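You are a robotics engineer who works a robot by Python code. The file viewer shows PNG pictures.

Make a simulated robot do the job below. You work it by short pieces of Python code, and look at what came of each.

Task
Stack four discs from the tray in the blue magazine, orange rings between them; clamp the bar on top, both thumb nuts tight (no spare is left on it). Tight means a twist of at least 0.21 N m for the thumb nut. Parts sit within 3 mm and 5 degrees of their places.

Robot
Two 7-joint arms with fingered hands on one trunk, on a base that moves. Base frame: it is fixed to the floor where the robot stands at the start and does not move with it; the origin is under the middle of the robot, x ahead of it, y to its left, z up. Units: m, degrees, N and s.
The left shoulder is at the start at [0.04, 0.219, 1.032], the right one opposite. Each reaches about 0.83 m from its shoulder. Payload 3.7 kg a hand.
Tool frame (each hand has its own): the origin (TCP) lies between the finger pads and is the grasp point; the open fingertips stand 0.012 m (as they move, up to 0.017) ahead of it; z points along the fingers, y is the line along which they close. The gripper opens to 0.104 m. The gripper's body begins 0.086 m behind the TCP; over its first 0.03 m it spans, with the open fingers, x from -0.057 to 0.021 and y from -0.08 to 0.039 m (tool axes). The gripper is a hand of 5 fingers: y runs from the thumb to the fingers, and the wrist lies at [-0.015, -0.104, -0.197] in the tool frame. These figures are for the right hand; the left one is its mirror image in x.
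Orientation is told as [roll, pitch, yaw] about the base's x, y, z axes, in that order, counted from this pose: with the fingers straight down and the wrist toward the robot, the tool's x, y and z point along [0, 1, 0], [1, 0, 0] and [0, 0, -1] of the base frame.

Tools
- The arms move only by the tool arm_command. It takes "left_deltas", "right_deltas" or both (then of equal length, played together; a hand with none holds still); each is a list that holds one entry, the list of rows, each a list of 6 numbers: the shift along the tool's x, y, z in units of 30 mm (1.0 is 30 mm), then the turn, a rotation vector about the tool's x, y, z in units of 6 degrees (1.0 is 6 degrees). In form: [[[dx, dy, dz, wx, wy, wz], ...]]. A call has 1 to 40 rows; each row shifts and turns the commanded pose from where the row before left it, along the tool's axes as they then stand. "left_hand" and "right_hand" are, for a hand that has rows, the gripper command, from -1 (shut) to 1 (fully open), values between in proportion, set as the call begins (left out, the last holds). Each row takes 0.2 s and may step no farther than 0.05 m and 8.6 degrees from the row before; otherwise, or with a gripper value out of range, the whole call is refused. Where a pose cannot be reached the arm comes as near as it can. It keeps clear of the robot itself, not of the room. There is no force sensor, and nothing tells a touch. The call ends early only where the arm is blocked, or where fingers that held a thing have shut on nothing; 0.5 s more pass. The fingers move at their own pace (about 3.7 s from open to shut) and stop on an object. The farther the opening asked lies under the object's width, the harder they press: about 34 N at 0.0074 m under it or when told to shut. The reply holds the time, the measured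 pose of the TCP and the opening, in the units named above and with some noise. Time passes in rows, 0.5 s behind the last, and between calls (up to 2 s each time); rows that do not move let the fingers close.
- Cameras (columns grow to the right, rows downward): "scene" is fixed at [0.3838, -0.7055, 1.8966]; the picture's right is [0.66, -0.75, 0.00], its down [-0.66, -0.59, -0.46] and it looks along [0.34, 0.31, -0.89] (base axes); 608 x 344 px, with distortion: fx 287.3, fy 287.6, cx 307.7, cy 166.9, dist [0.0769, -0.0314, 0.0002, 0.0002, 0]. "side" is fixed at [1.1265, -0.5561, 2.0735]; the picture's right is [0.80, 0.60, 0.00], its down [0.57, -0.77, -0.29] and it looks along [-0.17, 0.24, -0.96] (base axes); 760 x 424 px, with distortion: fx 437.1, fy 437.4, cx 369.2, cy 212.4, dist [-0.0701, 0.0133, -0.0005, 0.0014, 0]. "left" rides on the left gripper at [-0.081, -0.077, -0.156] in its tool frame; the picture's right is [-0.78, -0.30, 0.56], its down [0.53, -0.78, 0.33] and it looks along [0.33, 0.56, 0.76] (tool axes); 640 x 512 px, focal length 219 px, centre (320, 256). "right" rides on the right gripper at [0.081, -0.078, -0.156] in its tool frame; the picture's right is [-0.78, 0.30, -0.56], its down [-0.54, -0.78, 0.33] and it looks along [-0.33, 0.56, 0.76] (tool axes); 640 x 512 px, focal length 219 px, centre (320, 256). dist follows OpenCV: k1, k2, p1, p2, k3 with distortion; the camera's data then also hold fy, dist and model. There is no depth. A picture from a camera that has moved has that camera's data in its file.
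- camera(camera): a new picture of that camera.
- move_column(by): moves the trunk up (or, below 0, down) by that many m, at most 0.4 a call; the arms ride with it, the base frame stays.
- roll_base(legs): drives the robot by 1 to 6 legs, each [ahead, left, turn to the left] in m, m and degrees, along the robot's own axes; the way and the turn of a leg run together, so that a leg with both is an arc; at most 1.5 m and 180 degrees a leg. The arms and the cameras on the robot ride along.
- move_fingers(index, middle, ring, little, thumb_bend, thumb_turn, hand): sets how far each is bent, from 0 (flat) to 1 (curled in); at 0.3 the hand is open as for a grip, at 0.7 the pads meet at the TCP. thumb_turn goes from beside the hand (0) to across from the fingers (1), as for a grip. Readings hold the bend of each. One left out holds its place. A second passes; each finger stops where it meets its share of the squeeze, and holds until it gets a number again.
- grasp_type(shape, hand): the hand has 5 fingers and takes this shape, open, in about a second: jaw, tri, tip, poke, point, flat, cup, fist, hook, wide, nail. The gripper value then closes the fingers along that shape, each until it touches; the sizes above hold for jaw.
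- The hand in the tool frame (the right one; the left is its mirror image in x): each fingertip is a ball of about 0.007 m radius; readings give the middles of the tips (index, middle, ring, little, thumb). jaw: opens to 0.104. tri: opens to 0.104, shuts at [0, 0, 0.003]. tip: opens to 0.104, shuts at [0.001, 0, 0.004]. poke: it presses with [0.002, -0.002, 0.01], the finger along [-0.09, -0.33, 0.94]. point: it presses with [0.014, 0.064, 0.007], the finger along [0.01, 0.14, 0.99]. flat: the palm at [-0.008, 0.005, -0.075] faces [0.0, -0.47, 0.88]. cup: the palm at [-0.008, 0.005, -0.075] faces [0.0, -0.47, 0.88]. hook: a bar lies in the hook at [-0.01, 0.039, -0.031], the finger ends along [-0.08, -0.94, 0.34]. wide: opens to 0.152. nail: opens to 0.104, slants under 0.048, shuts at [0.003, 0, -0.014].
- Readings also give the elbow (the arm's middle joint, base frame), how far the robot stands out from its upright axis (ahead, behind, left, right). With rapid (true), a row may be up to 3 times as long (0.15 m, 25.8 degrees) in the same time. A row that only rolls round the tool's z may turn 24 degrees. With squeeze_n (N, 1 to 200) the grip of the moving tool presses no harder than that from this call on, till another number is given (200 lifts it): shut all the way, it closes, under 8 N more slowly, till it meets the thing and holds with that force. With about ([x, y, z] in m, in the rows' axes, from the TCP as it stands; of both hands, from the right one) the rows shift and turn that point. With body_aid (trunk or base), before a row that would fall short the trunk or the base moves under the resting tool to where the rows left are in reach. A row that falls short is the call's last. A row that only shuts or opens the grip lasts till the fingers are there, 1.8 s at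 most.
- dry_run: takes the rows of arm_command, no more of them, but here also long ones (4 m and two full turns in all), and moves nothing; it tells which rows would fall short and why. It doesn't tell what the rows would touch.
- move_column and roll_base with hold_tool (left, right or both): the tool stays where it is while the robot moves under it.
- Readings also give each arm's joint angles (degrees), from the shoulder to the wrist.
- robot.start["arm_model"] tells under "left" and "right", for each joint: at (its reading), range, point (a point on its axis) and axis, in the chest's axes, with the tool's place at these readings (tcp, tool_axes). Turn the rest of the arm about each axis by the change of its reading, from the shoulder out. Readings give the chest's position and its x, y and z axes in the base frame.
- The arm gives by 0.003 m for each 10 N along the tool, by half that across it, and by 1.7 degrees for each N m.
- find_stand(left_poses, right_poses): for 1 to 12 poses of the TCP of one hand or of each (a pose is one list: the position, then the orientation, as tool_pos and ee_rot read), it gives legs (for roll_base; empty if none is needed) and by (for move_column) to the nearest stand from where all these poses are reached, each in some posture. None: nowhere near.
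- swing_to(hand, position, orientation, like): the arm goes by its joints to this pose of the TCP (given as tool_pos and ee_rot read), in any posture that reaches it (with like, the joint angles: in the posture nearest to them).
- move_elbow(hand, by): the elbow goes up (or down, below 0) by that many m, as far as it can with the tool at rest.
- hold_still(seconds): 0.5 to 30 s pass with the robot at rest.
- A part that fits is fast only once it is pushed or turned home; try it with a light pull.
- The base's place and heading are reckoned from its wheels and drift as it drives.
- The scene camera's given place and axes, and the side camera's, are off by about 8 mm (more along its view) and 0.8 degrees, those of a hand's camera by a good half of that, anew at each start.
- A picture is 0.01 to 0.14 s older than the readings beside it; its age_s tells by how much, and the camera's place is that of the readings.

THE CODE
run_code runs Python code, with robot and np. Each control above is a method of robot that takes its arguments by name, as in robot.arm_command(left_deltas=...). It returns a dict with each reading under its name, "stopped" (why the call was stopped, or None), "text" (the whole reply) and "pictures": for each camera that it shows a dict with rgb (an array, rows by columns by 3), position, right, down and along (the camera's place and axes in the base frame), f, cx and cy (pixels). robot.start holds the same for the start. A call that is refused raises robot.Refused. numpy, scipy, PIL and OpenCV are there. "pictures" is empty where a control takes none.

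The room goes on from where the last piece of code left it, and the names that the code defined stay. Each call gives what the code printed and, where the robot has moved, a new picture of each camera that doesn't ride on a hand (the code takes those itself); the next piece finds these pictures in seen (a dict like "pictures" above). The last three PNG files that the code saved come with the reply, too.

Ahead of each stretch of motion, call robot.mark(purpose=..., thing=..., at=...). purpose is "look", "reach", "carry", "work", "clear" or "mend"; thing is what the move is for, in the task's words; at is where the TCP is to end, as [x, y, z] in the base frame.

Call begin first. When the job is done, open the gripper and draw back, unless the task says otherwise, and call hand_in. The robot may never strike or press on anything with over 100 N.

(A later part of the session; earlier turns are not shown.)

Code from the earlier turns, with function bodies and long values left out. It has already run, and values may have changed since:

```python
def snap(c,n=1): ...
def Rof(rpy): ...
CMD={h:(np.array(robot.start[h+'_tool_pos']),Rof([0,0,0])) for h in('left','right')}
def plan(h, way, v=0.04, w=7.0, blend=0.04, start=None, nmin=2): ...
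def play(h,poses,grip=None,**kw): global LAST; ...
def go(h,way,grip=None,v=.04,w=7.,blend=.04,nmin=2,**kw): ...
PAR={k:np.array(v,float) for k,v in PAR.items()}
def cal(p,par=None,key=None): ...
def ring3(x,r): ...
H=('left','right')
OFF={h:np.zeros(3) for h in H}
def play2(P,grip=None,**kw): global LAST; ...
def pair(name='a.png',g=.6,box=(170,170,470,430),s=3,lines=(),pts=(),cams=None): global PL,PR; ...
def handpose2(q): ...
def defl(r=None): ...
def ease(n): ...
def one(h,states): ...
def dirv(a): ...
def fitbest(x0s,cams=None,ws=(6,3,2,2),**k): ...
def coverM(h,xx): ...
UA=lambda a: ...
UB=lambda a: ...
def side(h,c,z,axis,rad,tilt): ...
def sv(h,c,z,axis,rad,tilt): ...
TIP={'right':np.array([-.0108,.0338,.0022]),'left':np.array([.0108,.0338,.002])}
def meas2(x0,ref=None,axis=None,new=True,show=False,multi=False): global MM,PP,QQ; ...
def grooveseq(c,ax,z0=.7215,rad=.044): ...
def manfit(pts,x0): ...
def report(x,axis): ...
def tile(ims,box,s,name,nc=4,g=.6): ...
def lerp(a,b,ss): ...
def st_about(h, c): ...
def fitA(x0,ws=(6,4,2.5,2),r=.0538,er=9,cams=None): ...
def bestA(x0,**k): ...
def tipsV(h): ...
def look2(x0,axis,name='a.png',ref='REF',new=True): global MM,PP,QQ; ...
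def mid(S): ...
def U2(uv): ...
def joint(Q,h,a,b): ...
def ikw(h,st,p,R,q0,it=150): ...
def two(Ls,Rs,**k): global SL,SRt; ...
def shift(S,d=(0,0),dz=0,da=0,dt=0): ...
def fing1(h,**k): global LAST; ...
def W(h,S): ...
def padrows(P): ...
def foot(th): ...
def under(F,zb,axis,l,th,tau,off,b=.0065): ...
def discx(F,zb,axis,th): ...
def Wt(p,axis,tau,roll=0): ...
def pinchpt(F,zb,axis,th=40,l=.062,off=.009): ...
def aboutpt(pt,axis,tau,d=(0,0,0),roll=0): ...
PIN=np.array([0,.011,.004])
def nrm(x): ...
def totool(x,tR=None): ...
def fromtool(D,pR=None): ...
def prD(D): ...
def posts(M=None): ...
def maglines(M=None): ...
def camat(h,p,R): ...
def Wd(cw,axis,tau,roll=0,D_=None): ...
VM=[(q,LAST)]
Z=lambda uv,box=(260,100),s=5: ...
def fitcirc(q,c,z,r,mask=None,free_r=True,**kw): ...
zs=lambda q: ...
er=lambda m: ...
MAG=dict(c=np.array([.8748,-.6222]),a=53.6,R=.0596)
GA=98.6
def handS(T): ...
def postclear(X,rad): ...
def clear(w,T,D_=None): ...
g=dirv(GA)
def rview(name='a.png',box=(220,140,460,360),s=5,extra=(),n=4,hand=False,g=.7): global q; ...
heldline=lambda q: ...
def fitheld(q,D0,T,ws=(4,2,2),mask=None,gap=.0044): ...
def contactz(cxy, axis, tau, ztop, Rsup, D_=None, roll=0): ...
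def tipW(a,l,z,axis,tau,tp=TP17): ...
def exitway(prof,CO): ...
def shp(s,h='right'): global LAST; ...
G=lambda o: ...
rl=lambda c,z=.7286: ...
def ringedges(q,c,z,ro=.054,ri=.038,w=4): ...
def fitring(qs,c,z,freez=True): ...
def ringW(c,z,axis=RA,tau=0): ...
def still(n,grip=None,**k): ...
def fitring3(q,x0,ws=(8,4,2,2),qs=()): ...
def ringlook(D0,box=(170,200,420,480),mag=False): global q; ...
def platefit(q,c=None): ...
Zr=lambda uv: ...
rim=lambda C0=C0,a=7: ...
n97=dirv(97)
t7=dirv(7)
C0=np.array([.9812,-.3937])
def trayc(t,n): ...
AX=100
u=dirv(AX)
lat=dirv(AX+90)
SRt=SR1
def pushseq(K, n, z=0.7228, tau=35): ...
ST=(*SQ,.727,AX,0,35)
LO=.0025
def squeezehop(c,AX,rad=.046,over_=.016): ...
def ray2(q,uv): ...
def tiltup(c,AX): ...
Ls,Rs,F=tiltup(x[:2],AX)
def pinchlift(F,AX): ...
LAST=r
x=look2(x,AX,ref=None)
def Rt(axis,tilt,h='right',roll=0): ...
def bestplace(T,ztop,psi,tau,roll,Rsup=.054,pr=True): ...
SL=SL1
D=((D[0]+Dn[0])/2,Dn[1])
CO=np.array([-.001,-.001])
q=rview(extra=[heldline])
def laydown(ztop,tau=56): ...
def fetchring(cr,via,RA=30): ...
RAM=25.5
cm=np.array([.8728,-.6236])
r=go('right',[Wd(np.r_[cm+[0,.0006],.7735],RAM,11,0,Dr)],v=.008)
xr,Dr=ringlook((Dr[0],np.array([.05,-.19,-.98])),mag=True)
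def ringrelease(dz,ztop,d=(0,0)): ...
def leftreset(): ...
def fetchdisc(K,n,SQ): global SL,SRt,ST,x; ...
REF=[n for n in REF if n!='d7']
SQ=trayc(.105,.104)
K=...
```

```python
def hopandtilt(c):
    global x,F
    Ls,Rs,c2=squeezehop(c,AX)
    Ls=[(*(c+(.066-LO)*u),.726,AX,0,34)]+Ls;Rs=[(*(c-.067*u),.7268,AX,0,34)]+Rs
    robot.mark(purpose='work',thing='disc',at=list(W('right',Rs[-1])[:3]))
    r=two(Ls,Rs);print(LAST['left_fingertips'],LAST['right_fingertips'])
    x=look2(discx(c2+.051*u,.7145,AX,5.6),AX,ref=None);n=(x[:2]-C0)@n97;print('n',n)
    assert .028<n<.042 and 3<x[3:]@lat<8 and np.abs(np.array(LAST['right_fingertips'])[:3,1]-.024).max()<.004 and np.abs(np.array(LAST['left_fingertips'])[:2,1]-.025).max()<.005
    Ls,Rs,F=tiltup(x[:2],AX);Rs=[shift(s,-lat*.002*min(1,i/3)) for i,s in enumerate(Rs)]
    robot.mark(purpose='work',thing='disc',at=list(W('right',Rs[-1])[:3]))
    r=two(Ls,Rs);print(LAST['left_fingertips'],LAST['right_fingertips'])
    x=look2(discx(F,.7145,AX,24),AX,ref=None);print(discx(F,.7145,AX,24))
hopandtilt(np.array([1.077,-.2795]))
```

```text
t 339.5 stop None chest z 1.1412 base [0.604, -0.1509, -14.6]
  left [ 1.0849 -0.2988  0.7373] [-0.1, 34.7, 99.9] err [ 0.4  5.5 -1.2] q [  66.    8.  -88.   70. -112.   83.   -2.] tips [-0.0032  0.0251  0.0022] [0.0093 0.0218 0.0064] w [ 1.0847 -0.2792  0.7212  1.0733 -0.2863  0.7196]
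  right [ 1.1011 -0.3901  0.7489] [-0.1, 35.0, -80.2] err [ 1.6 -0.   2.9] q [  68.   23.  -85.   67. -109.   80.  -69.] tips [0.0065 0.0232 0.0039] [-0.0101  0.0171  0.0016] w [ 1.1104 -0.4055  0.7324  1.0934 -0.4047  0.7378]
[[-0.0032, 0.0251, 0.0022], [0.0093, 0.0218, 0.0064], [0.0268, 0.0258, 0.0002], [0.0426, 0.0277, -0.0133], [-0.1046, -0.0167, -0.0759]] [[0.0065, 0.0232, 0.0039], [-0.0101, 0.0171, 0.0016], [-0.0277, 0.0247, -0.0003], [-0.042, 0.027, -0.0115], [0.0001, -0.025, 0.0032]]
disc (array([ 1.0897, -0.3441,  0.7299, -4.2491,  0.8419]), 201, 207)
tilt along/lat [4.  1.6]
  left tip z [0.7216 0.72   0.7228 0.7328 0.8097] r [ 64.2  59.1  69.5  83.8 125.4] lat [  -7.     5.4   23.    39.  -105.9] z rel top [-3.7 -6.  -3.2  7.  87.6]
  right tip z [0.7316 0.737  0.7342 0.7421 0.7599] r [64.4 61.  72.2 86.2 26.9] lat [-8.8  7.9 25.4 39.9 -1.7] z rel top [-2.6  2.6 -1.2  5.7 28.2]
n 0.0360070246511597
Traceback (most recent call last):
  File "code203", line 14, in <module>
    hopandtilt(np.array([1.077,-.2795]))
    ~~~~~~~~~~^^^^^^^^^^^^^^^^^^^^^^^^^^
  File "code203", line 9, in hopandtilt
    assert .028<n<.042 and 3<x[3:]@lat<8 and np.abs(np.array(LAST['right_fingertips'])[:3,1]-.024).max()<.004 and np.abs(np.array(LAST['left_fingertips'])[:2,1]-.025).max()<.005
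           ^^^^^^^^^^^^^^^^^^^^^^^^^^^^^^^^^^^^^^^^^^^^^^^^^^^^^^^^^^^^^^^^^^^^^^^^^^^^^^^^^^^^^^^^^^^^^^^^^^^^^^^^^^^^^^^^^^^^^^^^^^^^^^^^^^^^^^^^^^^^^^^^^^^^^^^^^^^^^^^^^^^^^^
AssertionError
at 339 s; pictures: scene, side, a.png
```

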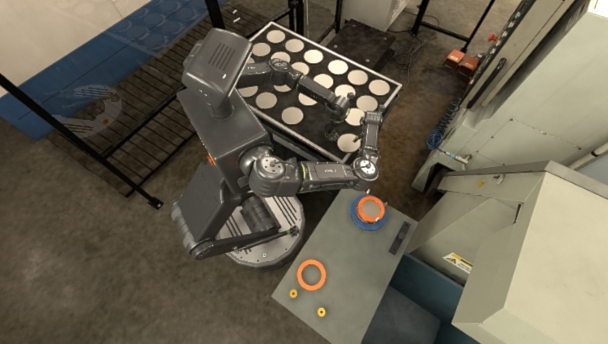

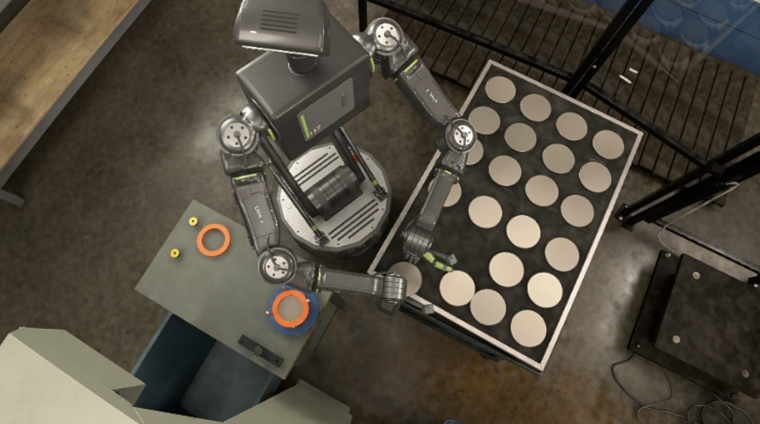

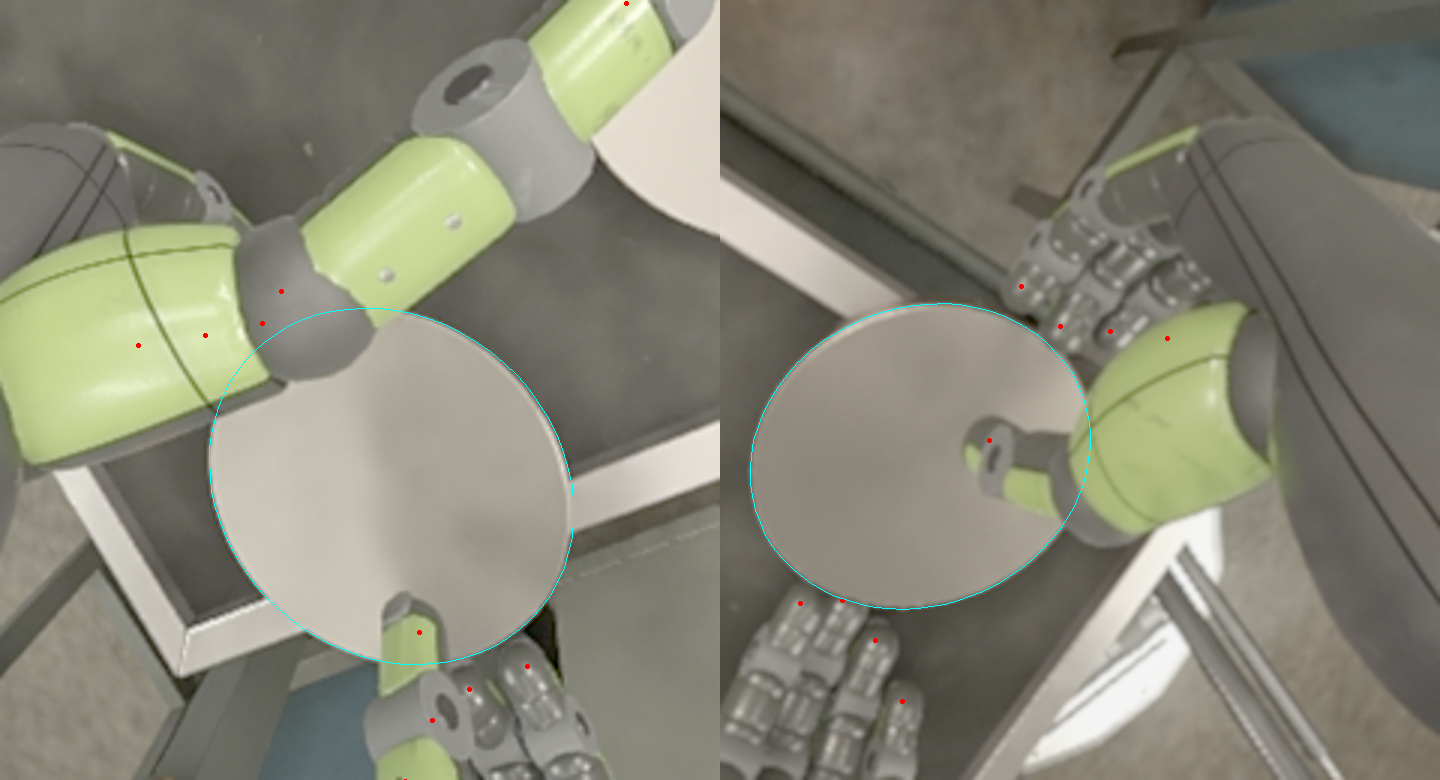

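```python
c=x[:2].copy()
Rs=[(*(c-r_*u-o*lat),z,AX,0,35) for r_,z,o in[(.067,.7275,.001),(.069,.722,.003),(.068,.716,.005),(.065,.7135,.006)]]
Ls=lerp(SL,(*(c+(.0595-LO)*u),.7238,AX,0,38),ease(4))
r=two(Ls,Rs,grip={'right':-.27});print(LAST['left_fingertips'],LAST['right_fingertips'])
x=look2(x,AX,ref=None)
```

```text
t 340.8 stop None chest z 1.1411 base [0.6041, -0.1509, -14.6]
  left [ 1.0858 -0.3003  0.74  ] [0.1, 37.3, 100.0] err [-0.2  5.4 -0.2] q [  66.   10.  -87.   72. -112.   81.   -2.] tips [-0.0036  0.0273  0.003 ] [0.0108 0.0207 0.0061] w [ 1.0859 -0.2801  0.7211  1.0729 -0.2896  0.7226]
  right [ 1.1083 -0.3889  0.7318] [-0.1, 35.0, -80.2] err [1.5 0.9 1.3] q [  67.   21.  -86.   62. -109.   78.  -71.] tips [0.0057 0.0253 0.0037] [-0.0108  0.0269  0.005 ] w [ 1.1171 -0.4063  0.7142  1.1009 -0.4096  0.7123]
[[-0.0036, 0.0273, 0.003], [0.0108, 0.0207, 0.0061], [0.0268, 0.0258, 0.0002], [0.0426, 0.0277, -0.0133], [-0.1046, -0.0167, -0.0759]] [[0.0057, 0.0253, 0.0037], [-0.0108, 0.0269, 0.005], [-0.0279, 0.0273, -0.0004], [-0.0417, 0.0294, -0.012], [-0.0008, -0.0266, 0.0025]]
disc (array([ 1.0904, -0.3462,  0.7308, -4.7162,  0.4786]), 157, 195)
tilt along/lat [4.6 1.3]
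  left tip z [0.7204 0.722  0.7236 0.7332 0.8097] r [ 66.   58.8  69.9  84.5 128.2] lat [  -7.6    6.8   22.8   38.8 -106.7] z rel top [-5.  -4.3 -2.5  7.5 87.3]
  right tip z [0.7141 0.7122 0.7164 0.7247 0.7449] r [63.5 62.1 68.5 81.7 23.8] lat [-14.8   1.7  18.9  32.8  -7.7] z rel top [-21.4 -23.7 -20.2 -12.9  12.5]
at 341 s; pictures: scene, side, a.png
```

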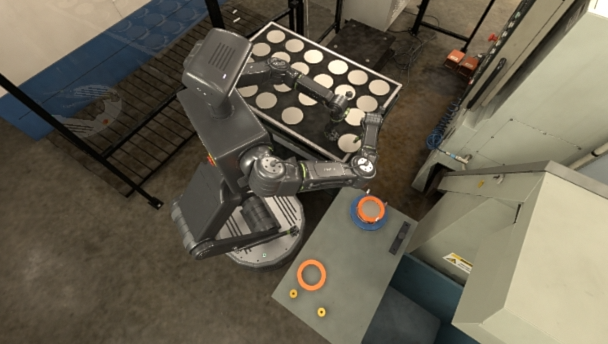

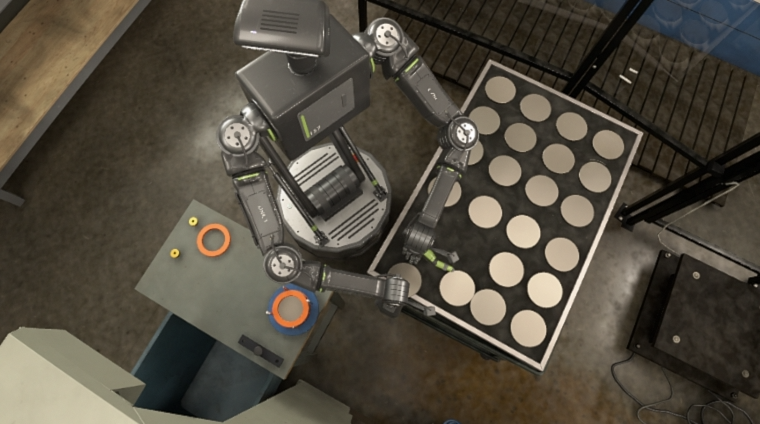

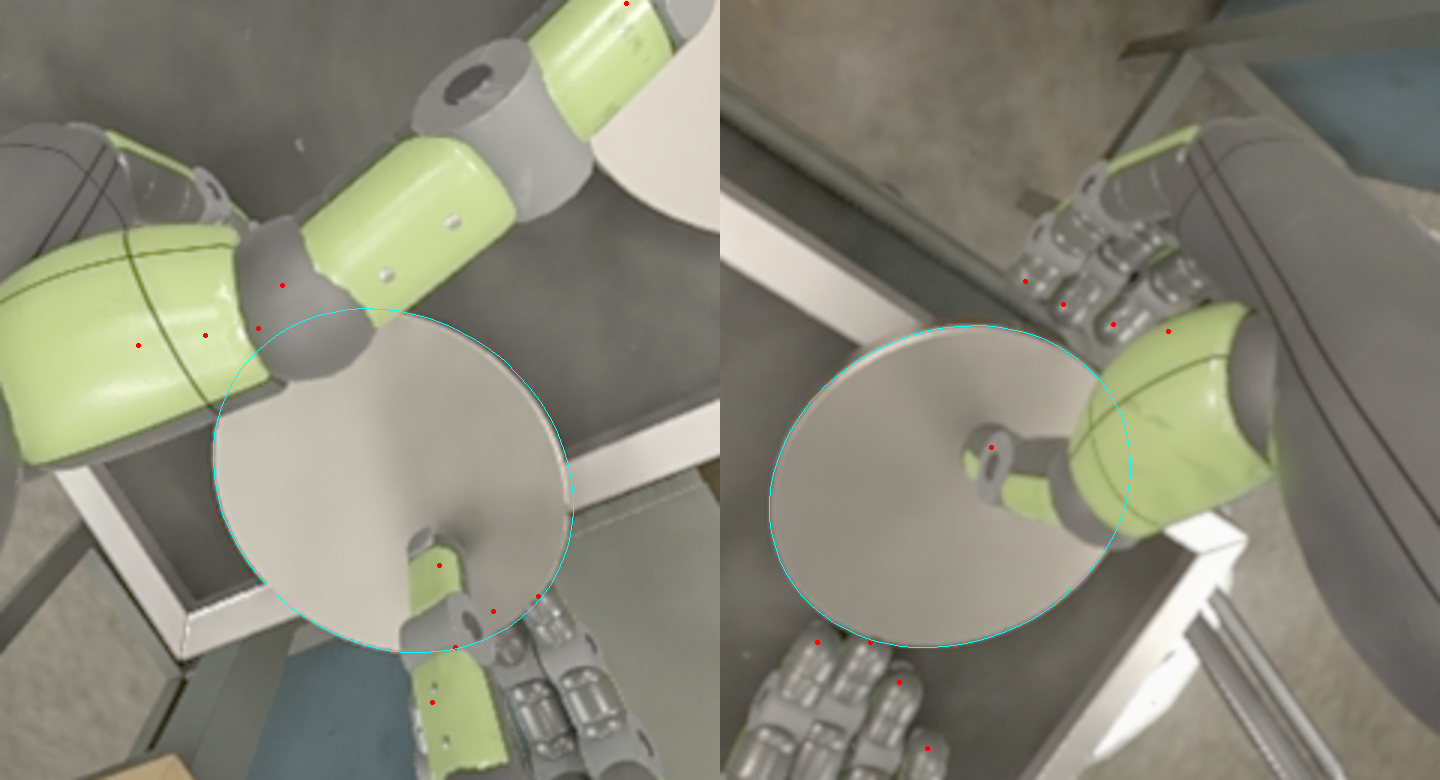

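```python
leftreset()
TIP['right']=np.array([-.0025,.026,.0042])
c=np.array([1.090,-.3455]);Ls,Rs,F=tiltup(c,AX);Rs=[shift(s,-lat*.002) for s in Rs][2:];Ls=[shift(s,dz=.0006) for s in Ls[2:]]
robot.mark(purpose='work',thing='disc',at=list(W('right',Rs[-1])[:3]))
r=two(Ls,Rs);print(LAST['left_fingertips'],LAST['right_fingertips'])
x=look2(discx(F,.7145,AX,24),AX,ref=None);print(discx(F,.7145,AX,24))
```

```text
342.1 None left [0.56, 0.56, 0.56, 0.56, 0.36, 0.1] [[-0.0069, 0.026, 0.0039], [0.0098, 0.0232, 0.0078], [0.0268, 0.0258, 0.0002], [0.0426, 0.0277, -0.0133], [-0.1046, -0.0167, -0.0759]]
t 344.4 stop None chest z 1.1402 base [0.604, -0.1509, -14.6]
  left [ 1.086  -0.301   0.7397] [0.6, 41.5, 100.3] err [ 0.3  2.6 -1.6] q [  65.   13.  -86.   76. -113.   78.   -2.] tips [-0.0061  0.0253  0.0037] [0.0095 0.0222 0.0064] w [ 1.089  -0.2837  0.7201  1.0744 -0.2905  0.7203]
  right [ 1.1027 -0.3639  0.7693] [0.6, 54.5, -79.5] err [ 0.5 -0.6  0.9] q [ 65.  24. -76.  60. -94.  78. -82.] tips [0.0063 0.0275 0.0036] [-0.0108  0.0269  0.005 ] w [ 1.1113 -0.3756  0.7449  1.0942 -0.3771  0.7444]
[[-0.0061, 0.0253, 0.0037], [0.0095, 0.0222, 0.0064], [0.0268, 0.0258, 0.0002], [0.0426, 0.0277, -0.0133], [-0.1046, -0.0167, -0.0759]] [[0.0063, 0.0275, 0.0036], [-0.0108, 0.0269, 0.005], [-0.0271, 0.026, 0.0001], [-0.0417, 0.0294, -0.012], [-0.0008, -0.0266, 0.0025]]
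disc (array([  1.0926,  -0.3419,   0.7465, -24.5862,   0.2568]), 141, 160)
tilt along/lat [24.2  4.5]
  left tip z [0.7215 0.7216 0.724  0.733  0.8082] r [ 63.3  59.8  69.6  82.3 109.3] lat [ -7.9   7.7  25.2  41.7 -99.7] z rel top [ 1.4 -1.3  2.3 13.5 96.4]
  right tip z [0.745  0.7445 0.748  0.7522 0.7896] r [36.5 32.4 41.7 59.9 24.3] lat [-13.4   3.7  20.1  34.8  -2.1] z rel top [-15.8 -16.9 -16.4 -18.6  36.7]
[  1.0887  -0.338    0.7453 -23.6354  -4.1676]
at 344 s; pictures: scene, side, a.png
```

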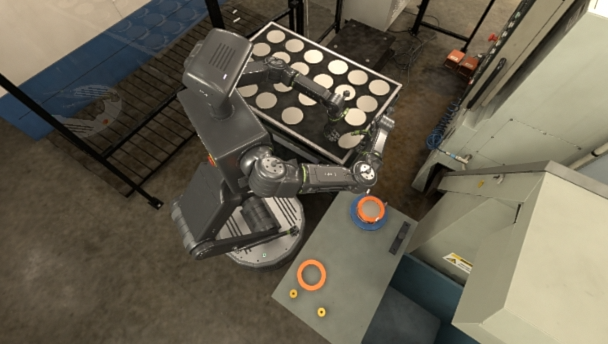

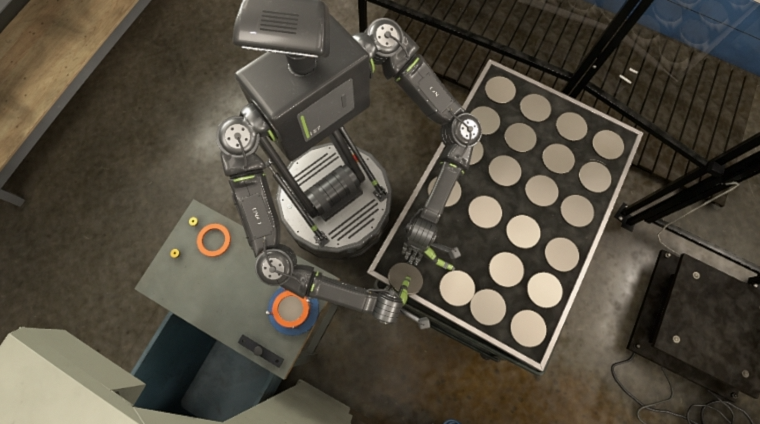

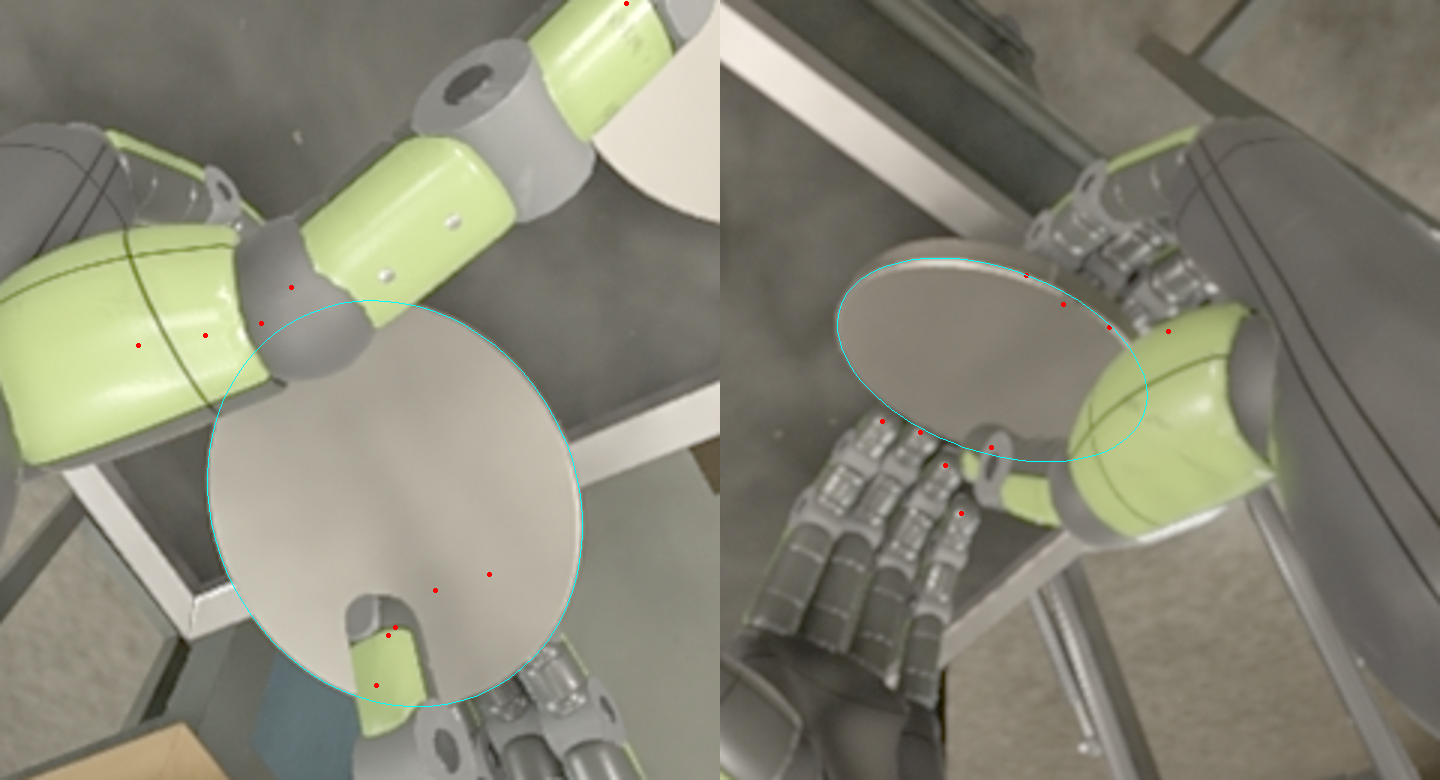

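```python
def pinchlift(x,AX,off=.012):
    th=np.radians(x[3:]@dirv(AX+90));F=x[:2]+dirv(AX)*(.054*np.cos(th)-.0097*np.sin(th))
    pp=pinchpt(F,.7145,AX,th=43,l=.062,off=off);robot.mark(purpose='reach',thing='disc',at=list(pp))
    r=go('right',[Wt(pp,AX,56)],grip=-.615,v=.009,w=3,nmin=5);print(r['right_fingertips'])
    r=still(1,-1,squeeze_n=26);print(r['right_fingertips'],r['right_gripper_width'])
    T=np.array(r['right_fingertips'])
    if T[1,1]-T[4,1]>.0205:r=still(3);print(r['right_fingertips']);T=np.array(r['right_fingertips'])
    assert T[1,1]-T[4,1]<.0215
    w=aboutpt(PIN,AX,60,np.r_[-.010*dirv(AX),.028]);robot.mark(purpose='carry',thing='disc',at=list(w[:3]))
    r=go('right',[w],v=.012,nmin=4);print(r['right_fingertips'],r['right_gripper_width'])
pinchlift(x,AX);TIP['right']=np.array([-.0025,.024,.004])
x=look2(fromtool((np.array([-.007,.003,.008]),D[1])),AX,ref=None);Ds=totool(x);prD(Ds);Dn=fitheld(QQ['right'],Ds,LAST['right_fingertips'])
```

```text
t 346.1 stop None pos [1.1074, -0.3425, 0.7617] rot [0.3, 55.3, -79.7] err mm [ 3.  -5.6  1.4] w 0.0218 q [64.8, 20.6, -76.5, 57.4, -93.8, 77.5, -82.1] chest z 1.1419
[[0.0061, 0.0202, 0.003], [-0.0107, 0.0201, 0.0033], [-0.0268, 0.0202, -0.0001], [-0.0424, 0.0185, -0.0118], [0.0024, -0.0002, -0.0032]]
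t 346.8 stop None pos [1.1072, -0.3407, 0.7603] rot [0.7, 55.7, -79.7] err mm [ 2.8 -3.8 -0. ] w 0.02 q [64.5, 20.8, -76.4, 57.8, -93.8, 77.0, -81.9] chest z 1.142
[[0.0054, 0.0199, 0.0039], [-0.0113, 0.0185, 0.0037], [-0.0277, 0.0181, -0.0011], [-0.0436, 0.0171, -0.0117], [0.0028, 0.0006, -0.0025]] 0.02
t 348.5 stop None pos [1.1074, -0.347, 0.7894] rot [-0.2, 59.8, -80.0] err mm [1.1 0.6 0.9] w 0.0183 q [65.8, 22.3, -73.9, 57.9, -89.5, 80.3, -84.2] chest z 1.142
[[0.0069, 0.0185, 0.004], [-0.0113, 0.0185, 0.0037], [-0.0282, 0.0185, -0.0009], [-0.0437, 0.0164, -0.0119], [0.0031, -0.0001, -0.0031]] 0.0183
disc (array([  1.1001,  -0.3355,   0.7744, -27.2226,   6.4748]), 74, 112)
tilt along/lat [25.7 11.1]
  left tip z [0.72   0.7221 0.7226 0.7314 0.8075] r [69.3 67.9 76.7 89.7 98.7] lat [ -7.1   9.1  25.6  43.2 -86.9] z rel top [-26.5 -28.4 -28.9 -19.5  78.6]
  right tip z [0.7716 0.7717 0.774  0.7813 0.7912] r [21.2 16.7 29.2 48.1 22.7] lat [-13.4   4.5  21.3  37.5  -5.8] z rel top [ -8.4 -11.9 -14.7 -14.8   9.6]
in hand: top centre [-5.3  6.4 19.1] normal angles x/z [10.9 -4.1]
56 70 in hand: top centre [-2.2  2.9 10.4] normal angles x/z [ 8.5 -2.9]
at 348 s; pictures: scene, side, a.png
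```

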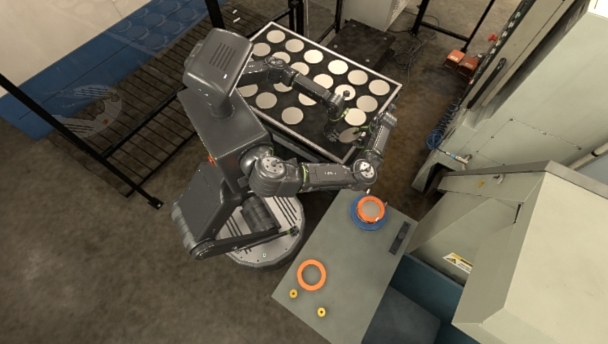

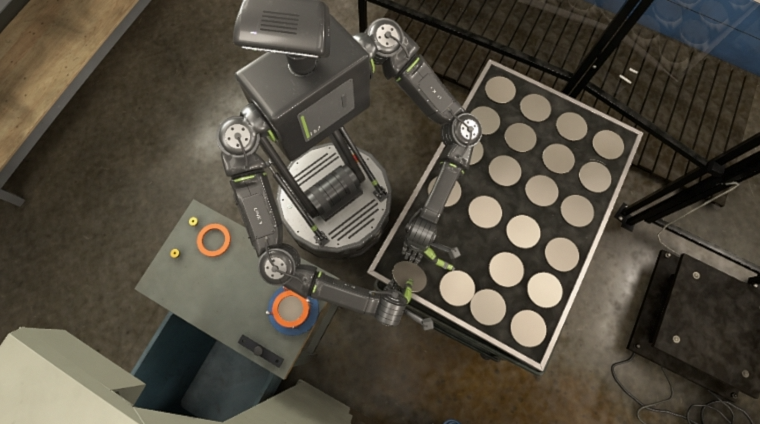

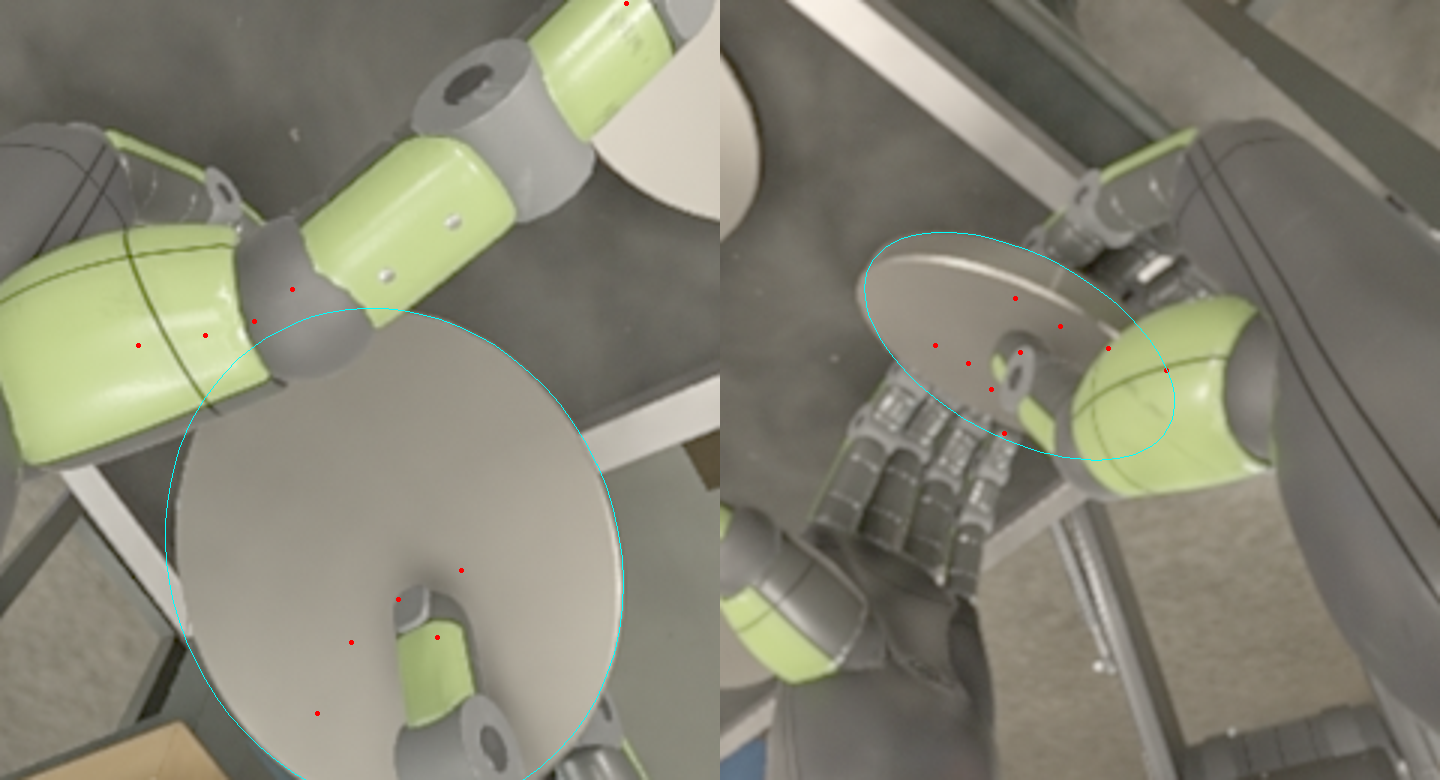

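```python
T=LAST['right_fingertips'];res_=[]
for d0 in[(-.004,.001,.015),(-.006,.002,.017),(-.003,.0,.013)]:
    for az in(-3,-7):
        n0=np.array([np.sin(np.radians(4)),0,np.sin(np.radians(az))]);n0[1]=-np.sqrt(1-n0@n0)
        o=fitA(fromtool((np.array(d0),n0),handpose2(QQ['right'])),ws=(4,2.5,2));res_.append(o);print(o[1:],end=' ');prD(totool(o[0]))
x=max(res_,key=lambda o:o[1])[0];Ds=totool(x);Dn=fitheld(QQ['right'],Ds,T,gap=.005);report(x,AX)
pair('a.png',g=.5,box=(220,180,460,440),s=3,cams=[QQ[h] for h in H],lines=[ring3(fromtool(Dn,handpose2(QQ['right'])),.054)])
```

```text
(134, 139) in hand: top centre [-5.3  4.9 19.7] normal angles x/z [5.4 1.2]
(134, 139) in hand: top centre [-5.3  4.9 19.8] normal angles x/z [5.4 1.2]
(134, 139) in hand: top centre [-5.3  4.9 19.8] normal angles x/z [5.4 1.2]
(134, 139) in hand: top centre [-5.3  4.9 19.8] normal angles x/z [5.4 1.2]
(134, 139) in hand: top centre [-5.3  4.9 19.8] normal angles x/z [5.3 1.2]
(134, 139) in hand: top centre [-5.3  4.9 19.7] normal angles x/z [5.3 1.2]
57 78 in hand: top centre [-5.4  4.  21.1] normal angles x/z [7.1 0.3]
tilt along/lat [31.2  5.5]
  left tip z [0.72   0.7221 0.7226 0.7314 0.8075] r [ 70.8  70.   79.   90.8 101.7] lat [ -2.9  13.4  30.   46.7 -92.8] z rel top [-21.8 -22.4 -20.8  -9.3  73. ]
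  right tip z [0.7716 0.7717 0.774  0.7813 0.7912] r [20.5 16.4 29.6 48.6 24.3] lat [-13.1   5.   21.9  37.8  -7.5] z rel top [-12.7 -14.4 -16.1 -15.7   5.3]
at 348 s; pictures: a.png
```

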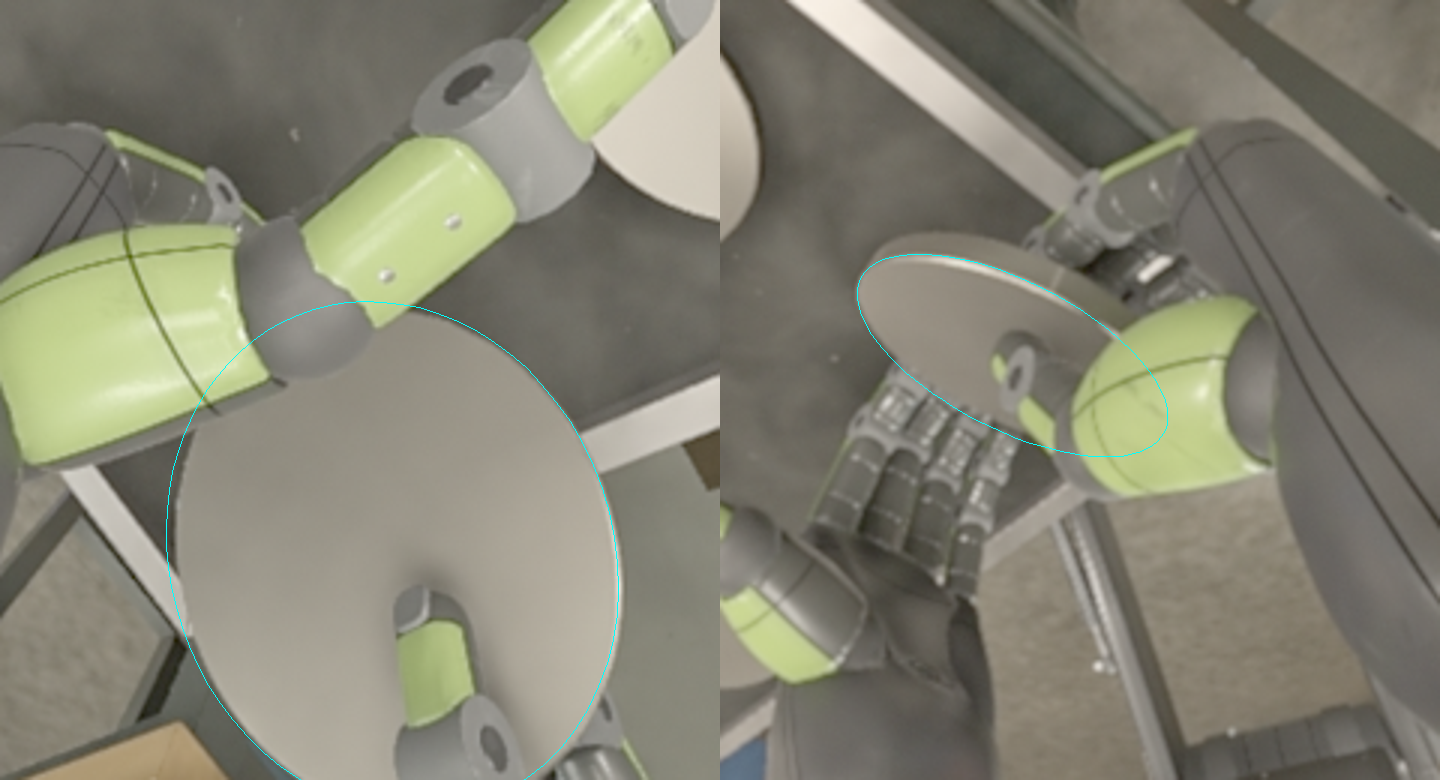

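```python
D=Ds;ZT=.773
for ps in(6,10,14):bestplace(T,ZT,ps,56,0)
PSI=9;TAU=56;RO=0
cxy,zc=bestplace(T,ZT,PSI,TAU,RO)
c4=np.array(PAR['d4']);print((c4-C0)@t7,(c4-C0)@n97)
SL1=(*(c4+.068*dirv(100)),.735,100,0,35)
PR_=plan('right',[Wd([1.06,-.39,.865],102,61,0),Wd(np.r_[cxy+.05*g,.88],GA+PSI-1,TAU+2,RO),Wd(np.r_[cxy+CO,.868],GA+PSI,TAU,RO)],v=.030,blend=.05)
PL_=plan('left',[W('left',(1.07,-.25,.752,100,0,38)),W('left',(*(c4+.062*dirv(100)),.752,100,0,35)),W('left',SL1)],v=.033,blend=.03,nmin=len(PR_))
robot.mark(purpose='carry',thing='disc',at=list(Wd(np.r_[cxy,zc],GA+PSI,TAU,RO)[:3]))
r=play2(padrows({'left':PL_,'right':PR_}));SL=SL1;print(r['right_fingertips'],r['right_gripper_width'])
q=rview(extra=[heldline]);VM.append((q,LAST));T=LAST['right_fingertips'];Dn=fitheld(q,D,T,gap=.0053);print(platefit(q),handpose2(q)[0]-(CMD['right'][0]-OFF['right']))
```

```text
6 56 0 clear 4.2 e,l [-5.3 -7.7] [4.4 4.2] [ 8.3 15.7  4.5 10.9] z 0.812 low 0.8011 tilt [35.5  2. ] foot [ 33. -10.]
10 56 0 clear 3.6 e,l [-2.4 -4.4] [3.8 3.6] [ 6.9 12.   3.8 12.2] z 0.812 low 0.8011 tilt [35.6 -0.5] foot [36. -3.]
14 56 0 clear 2.7 e,l [ 0.6 -0.6] [2.8 2.7] [ 5.8  7.9  3.2 14.8] z 0.812 low 0.8011 tilt [35.5 -3. ] foot [39.  4.]
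9 56 0 clear 3.8 e,l [-3.4 -5.3] [3.9 3.8] [ 7.4 13.1  4.  11.7] z 0.812 low 0.8011 tilt [35.6  0.1] foot [35. -4.]
0.08883136115048657 0.35726826090574787
t 352.8 stop None chest z 1.1405 base [0.604, -0.1509, -14.6]
  left [1.0202 0.0219 0.7512] [0.0, 35.3, 100.0] err [-0.2  1.9  0.7] q [  58.   68.  -88.  119. -115.   74.  -11.] tips [-0.0059  0.025   0.0043] [0.0109 0.0246 0.0037] w [1.0229 0.0406 0.7332 1.0064 0.0377 0.734 ]
  right [ 0.8902 -0.6375  0.8829] [0.0, 56.1, -72.4] err [ 1.  -0.1 -0.2] q [  63.   72.  -65.   82.  -80.   95. -114.] tips [0.0064 0.02   0.0035] [-0.01    0.0179  0.0035] w [ 0.8988 -0.6434  0.8643  0.8828 -0.6473  0.8661]
[[0.0064, 0.02, 0.0035], [-0.01, 0.0179, 0.0035], [-0.0268, 0.0151, -0.0002], [-0.0433, 0.0155, -0.0111], [0.0035, 0.002, -0.0019]] 0.017
67 77 in hand: top centre [-4.1  5.1 22. ] normal angles x/z [ 9.  -2.5]
(array([ 0.8748, -0.6224]), 26, 26) [0.0017 0.0004 0.0007]
at 353 s; pictures: scene, side, a.png
```

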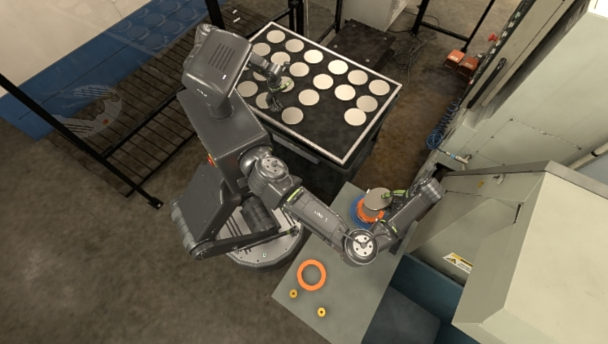

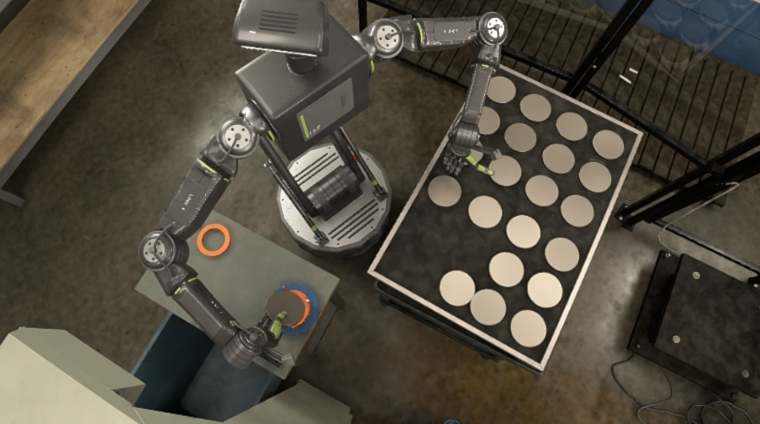

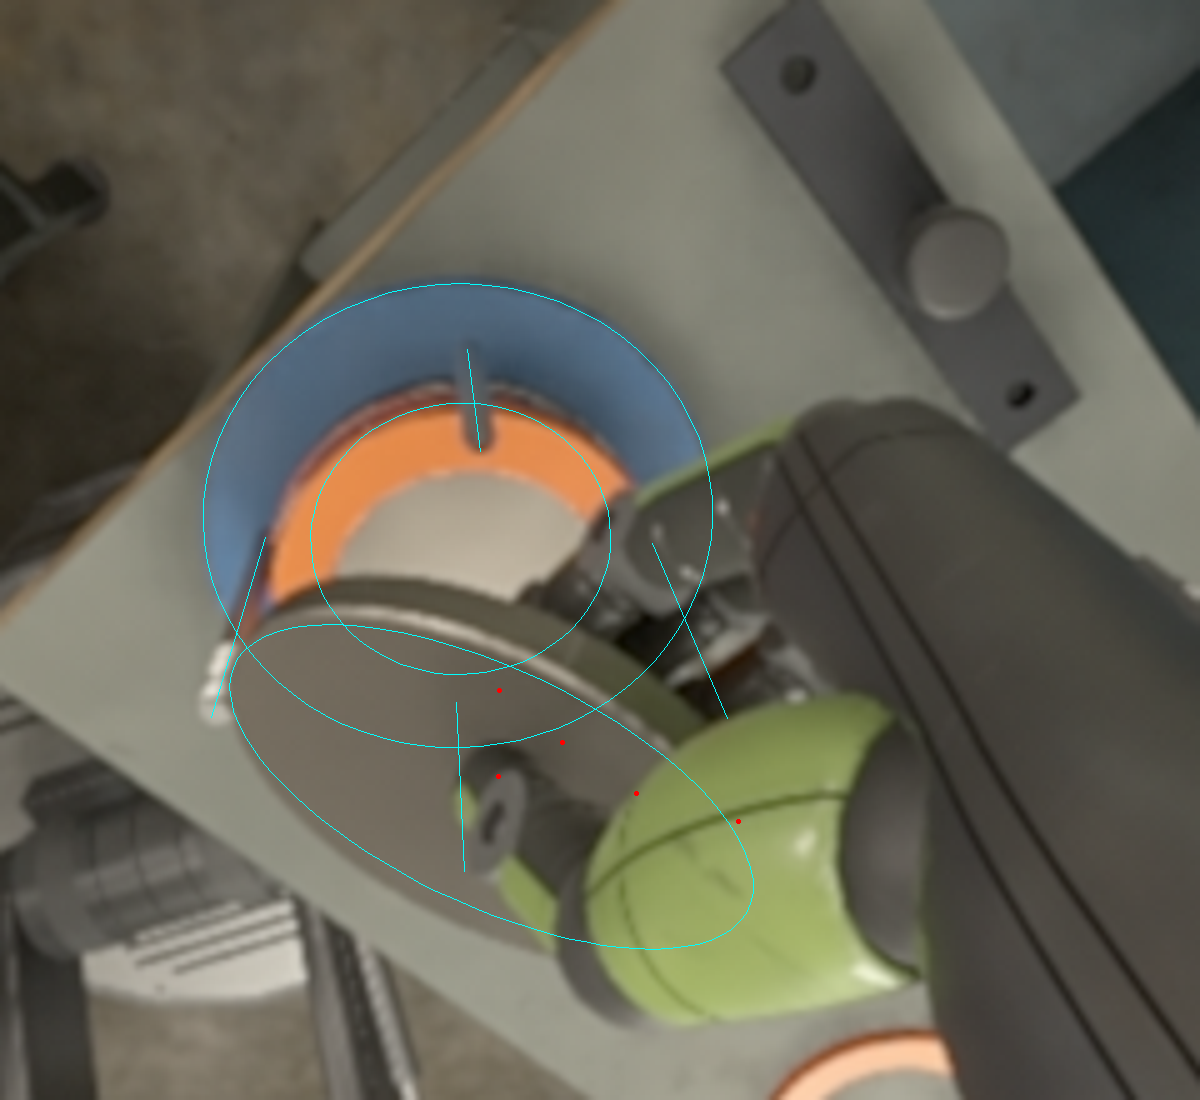

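```python
def clear(w,T,D_=None):
    p,R=np.array(w[:3])-OFF['right'],Rof(w[3:]);S=handS(T);X=p+S[:,:3]@R.T;a=postclear(X,S[:,3]);low=(X[:,2]-S[:,3]).min()
    if D_ is None:return a,low
    xx=fromtool(D_,(p,R));E=ring3(xx,.054);E=np.vstack([E,E-nrm(xx)*.0097]);return a,low,postclear(E*[1,1,0],0),E[:,2].min()
D=((D[0]+2*Dn[0])/3,Dn[1]);CO=np.array([-.001,-.001])
for tau in(56,63):
  for ro in(0,-6):
    for ps in(5,9,13):bestplace(T,ZT,ps,tau,ro)
```

```text
5 56 0 clear 0.9 e,l [ 4.  -6.2] [0.9 6. ] [ 1.1  5.8 10.5  1. ] z 0.81 low 0.7992 tilt [31.9  6.7] foot [ 43. -16.]
9 56 0 clear 2.2 e,l [ 3.9 -4.1] [2.2 4.2] [2.2 4.8 8.6 2.3] z 0.81 low 0.7992 tilt [32.3  4.5] foot [ 44. -10.]
13 56 0 clear 2.9 e,l [ 3.1 -1.6] [2.9 3. ] [3.5 4.5 5.9 3.2] z 0.81 low 0.7992 tilt [32.5  2.2] foot [43. -4.]
5 56 -6 clear 1.4 e,l [ 2.7 -4.5] [1.4 5. ] [1.4 6.7 7.2 1.5] z 0.8093 low 0.7995 tilt [31.6  0.4] foot [44. -3.]
9 56 -6 clear 2.5 e,l [ 2.3 -2.5] [2.6 3.3] [2.6 6.3 5.3 2.5] z 0.8093 low 0.7995 tilt [31.6 -1.8] foot [43. -2.]
13 56 -6 clear 2.4 e,l [2.3 0.6] [2.4 2.4] [3.5 5.  2.8 5. ] z 0.8093 low 0.7995 tilt [31.4 -4. ] foot [43.  5.]
5 63 0 clear 0.1 e,l [ 3.6 -5.5] [0.4 6.6] [0.2 4.5 8.7 0.1] z 0.8051 low 0.7897 tilt [25.   7.1] foot [ 47. -16.]
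9 63 0 clear 1.2 e,l [ 3.1 -3. ] [1.2 5.5] [1.3 3.1 6.3 1.2] z 0.8052 low 0.7898 tilt [25.4  5.4] foot [ 46. -14.]
13 63 0 clear 2.4 e,l [ 2.4 -1.1] [2.5 3.7] [2.7 2.8 4.2 2.4] z 0.8052 low 0.7898 tilt [25.7  3.6] foot [46. -8.]
5 63 -6 clear 0.5 e,l [ 2.3 -3.6] [0.6 5.8] [0.6 4.7 5.7 0.5] z 0.8041 low 0.7896 tilt [24.7  0.9] foot [47. -7.]
9 63 -6 clear 1.7 e,l [ 1.6 -1.6] [1.7 4.2] [1.8 4.3 3.7 1.7] z 0.8042 low 0.7896 tilt [24.7 -0.8] foot [47. -1.]
13 63 -6 clear 2.2 e,l [2.1 0.5] [2.4 2.2] [2.6 3.1 2.2 3.6] z 0.8042 low 0.7896 tilt [24.6 -2.5] foot [47.  6.]
at 353 s; pictures: none, as the robot has not moved
```

```python
PSI=12;RO=-3
def lowerin(t0,t1):
    global q,T,Dn
    cxy,zc=bestplace(T,ZT,PSI,t0,RO);c2_,z2=bestplace(T,ZT,PSI,t1,RO)
    way=[Wd(np.r_[cxy+CO,max(.86,zc+.035)],GA+PSI,t0,RO),Wd(np.r_[cxy+CO,zc+.010],GA+PSI,t0,RO),Wd(np.r_[c2_+CO,z2+.0005],GA+PSI,t1,RO)]
    r=go('right',way,v=.010,w=3,blend=.005);print(r['right_fingertips'],r['right_gripper_width'])
    q=rview(extra=[heldline]);VM.append((q,LAST));T=LAST['right_fingertips'];Dn=fitheld(q,D,T,gap=.005);print(platefit(q),handpose2(q)[0]-(CMD['right'][0]-OFF['right']))
lowerin(56,62)
```

```text
12 56 -3 clear 2.8 e,l [ 2.2 -1.4] [2.8 2.9] [3.5 5.5 4.7 3.1] z 0.8096 low 0.7994 tilt [32.  -0.4] foot [43. -0.]
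12 62 -3 clear 2.4 e,l [ 2. -1.] [2.4 3.3] [2.5 3.6 3.6 2.5] z 0.8053 low 0.7912 tilt [26.1  0.8] foot [46. -4.]
t 355.5 stop None pos [0.8848, -0.6341, 0.8197] rot [6.0, 61.8, -62.8] err mm [ 0.1  1.  -0.7] w 0.0164 q [55.4, 67.5, -66.2, 72.3, -77.4, 90.1, -126.2] chest z 1.1405
[[0.0064, 0.02, 0.0035], [-0.01, 0.0179, 0.0035], [-0.0269, 0.0166, 0.0004], [-0.0433, 0.0155, -0.0111], [0.0044, 0.0008, -0.0027]] 0.0164
77 79 in hand: top centre [-3.5  3.6 18.7] normal angles x/z [ 9.  -2.7]
(array([ 0.8739, -0.622 ]), 17, 17) [0.0005 0.0021 0.0013]
at 355 s; pictures: scene, side, a.png
```

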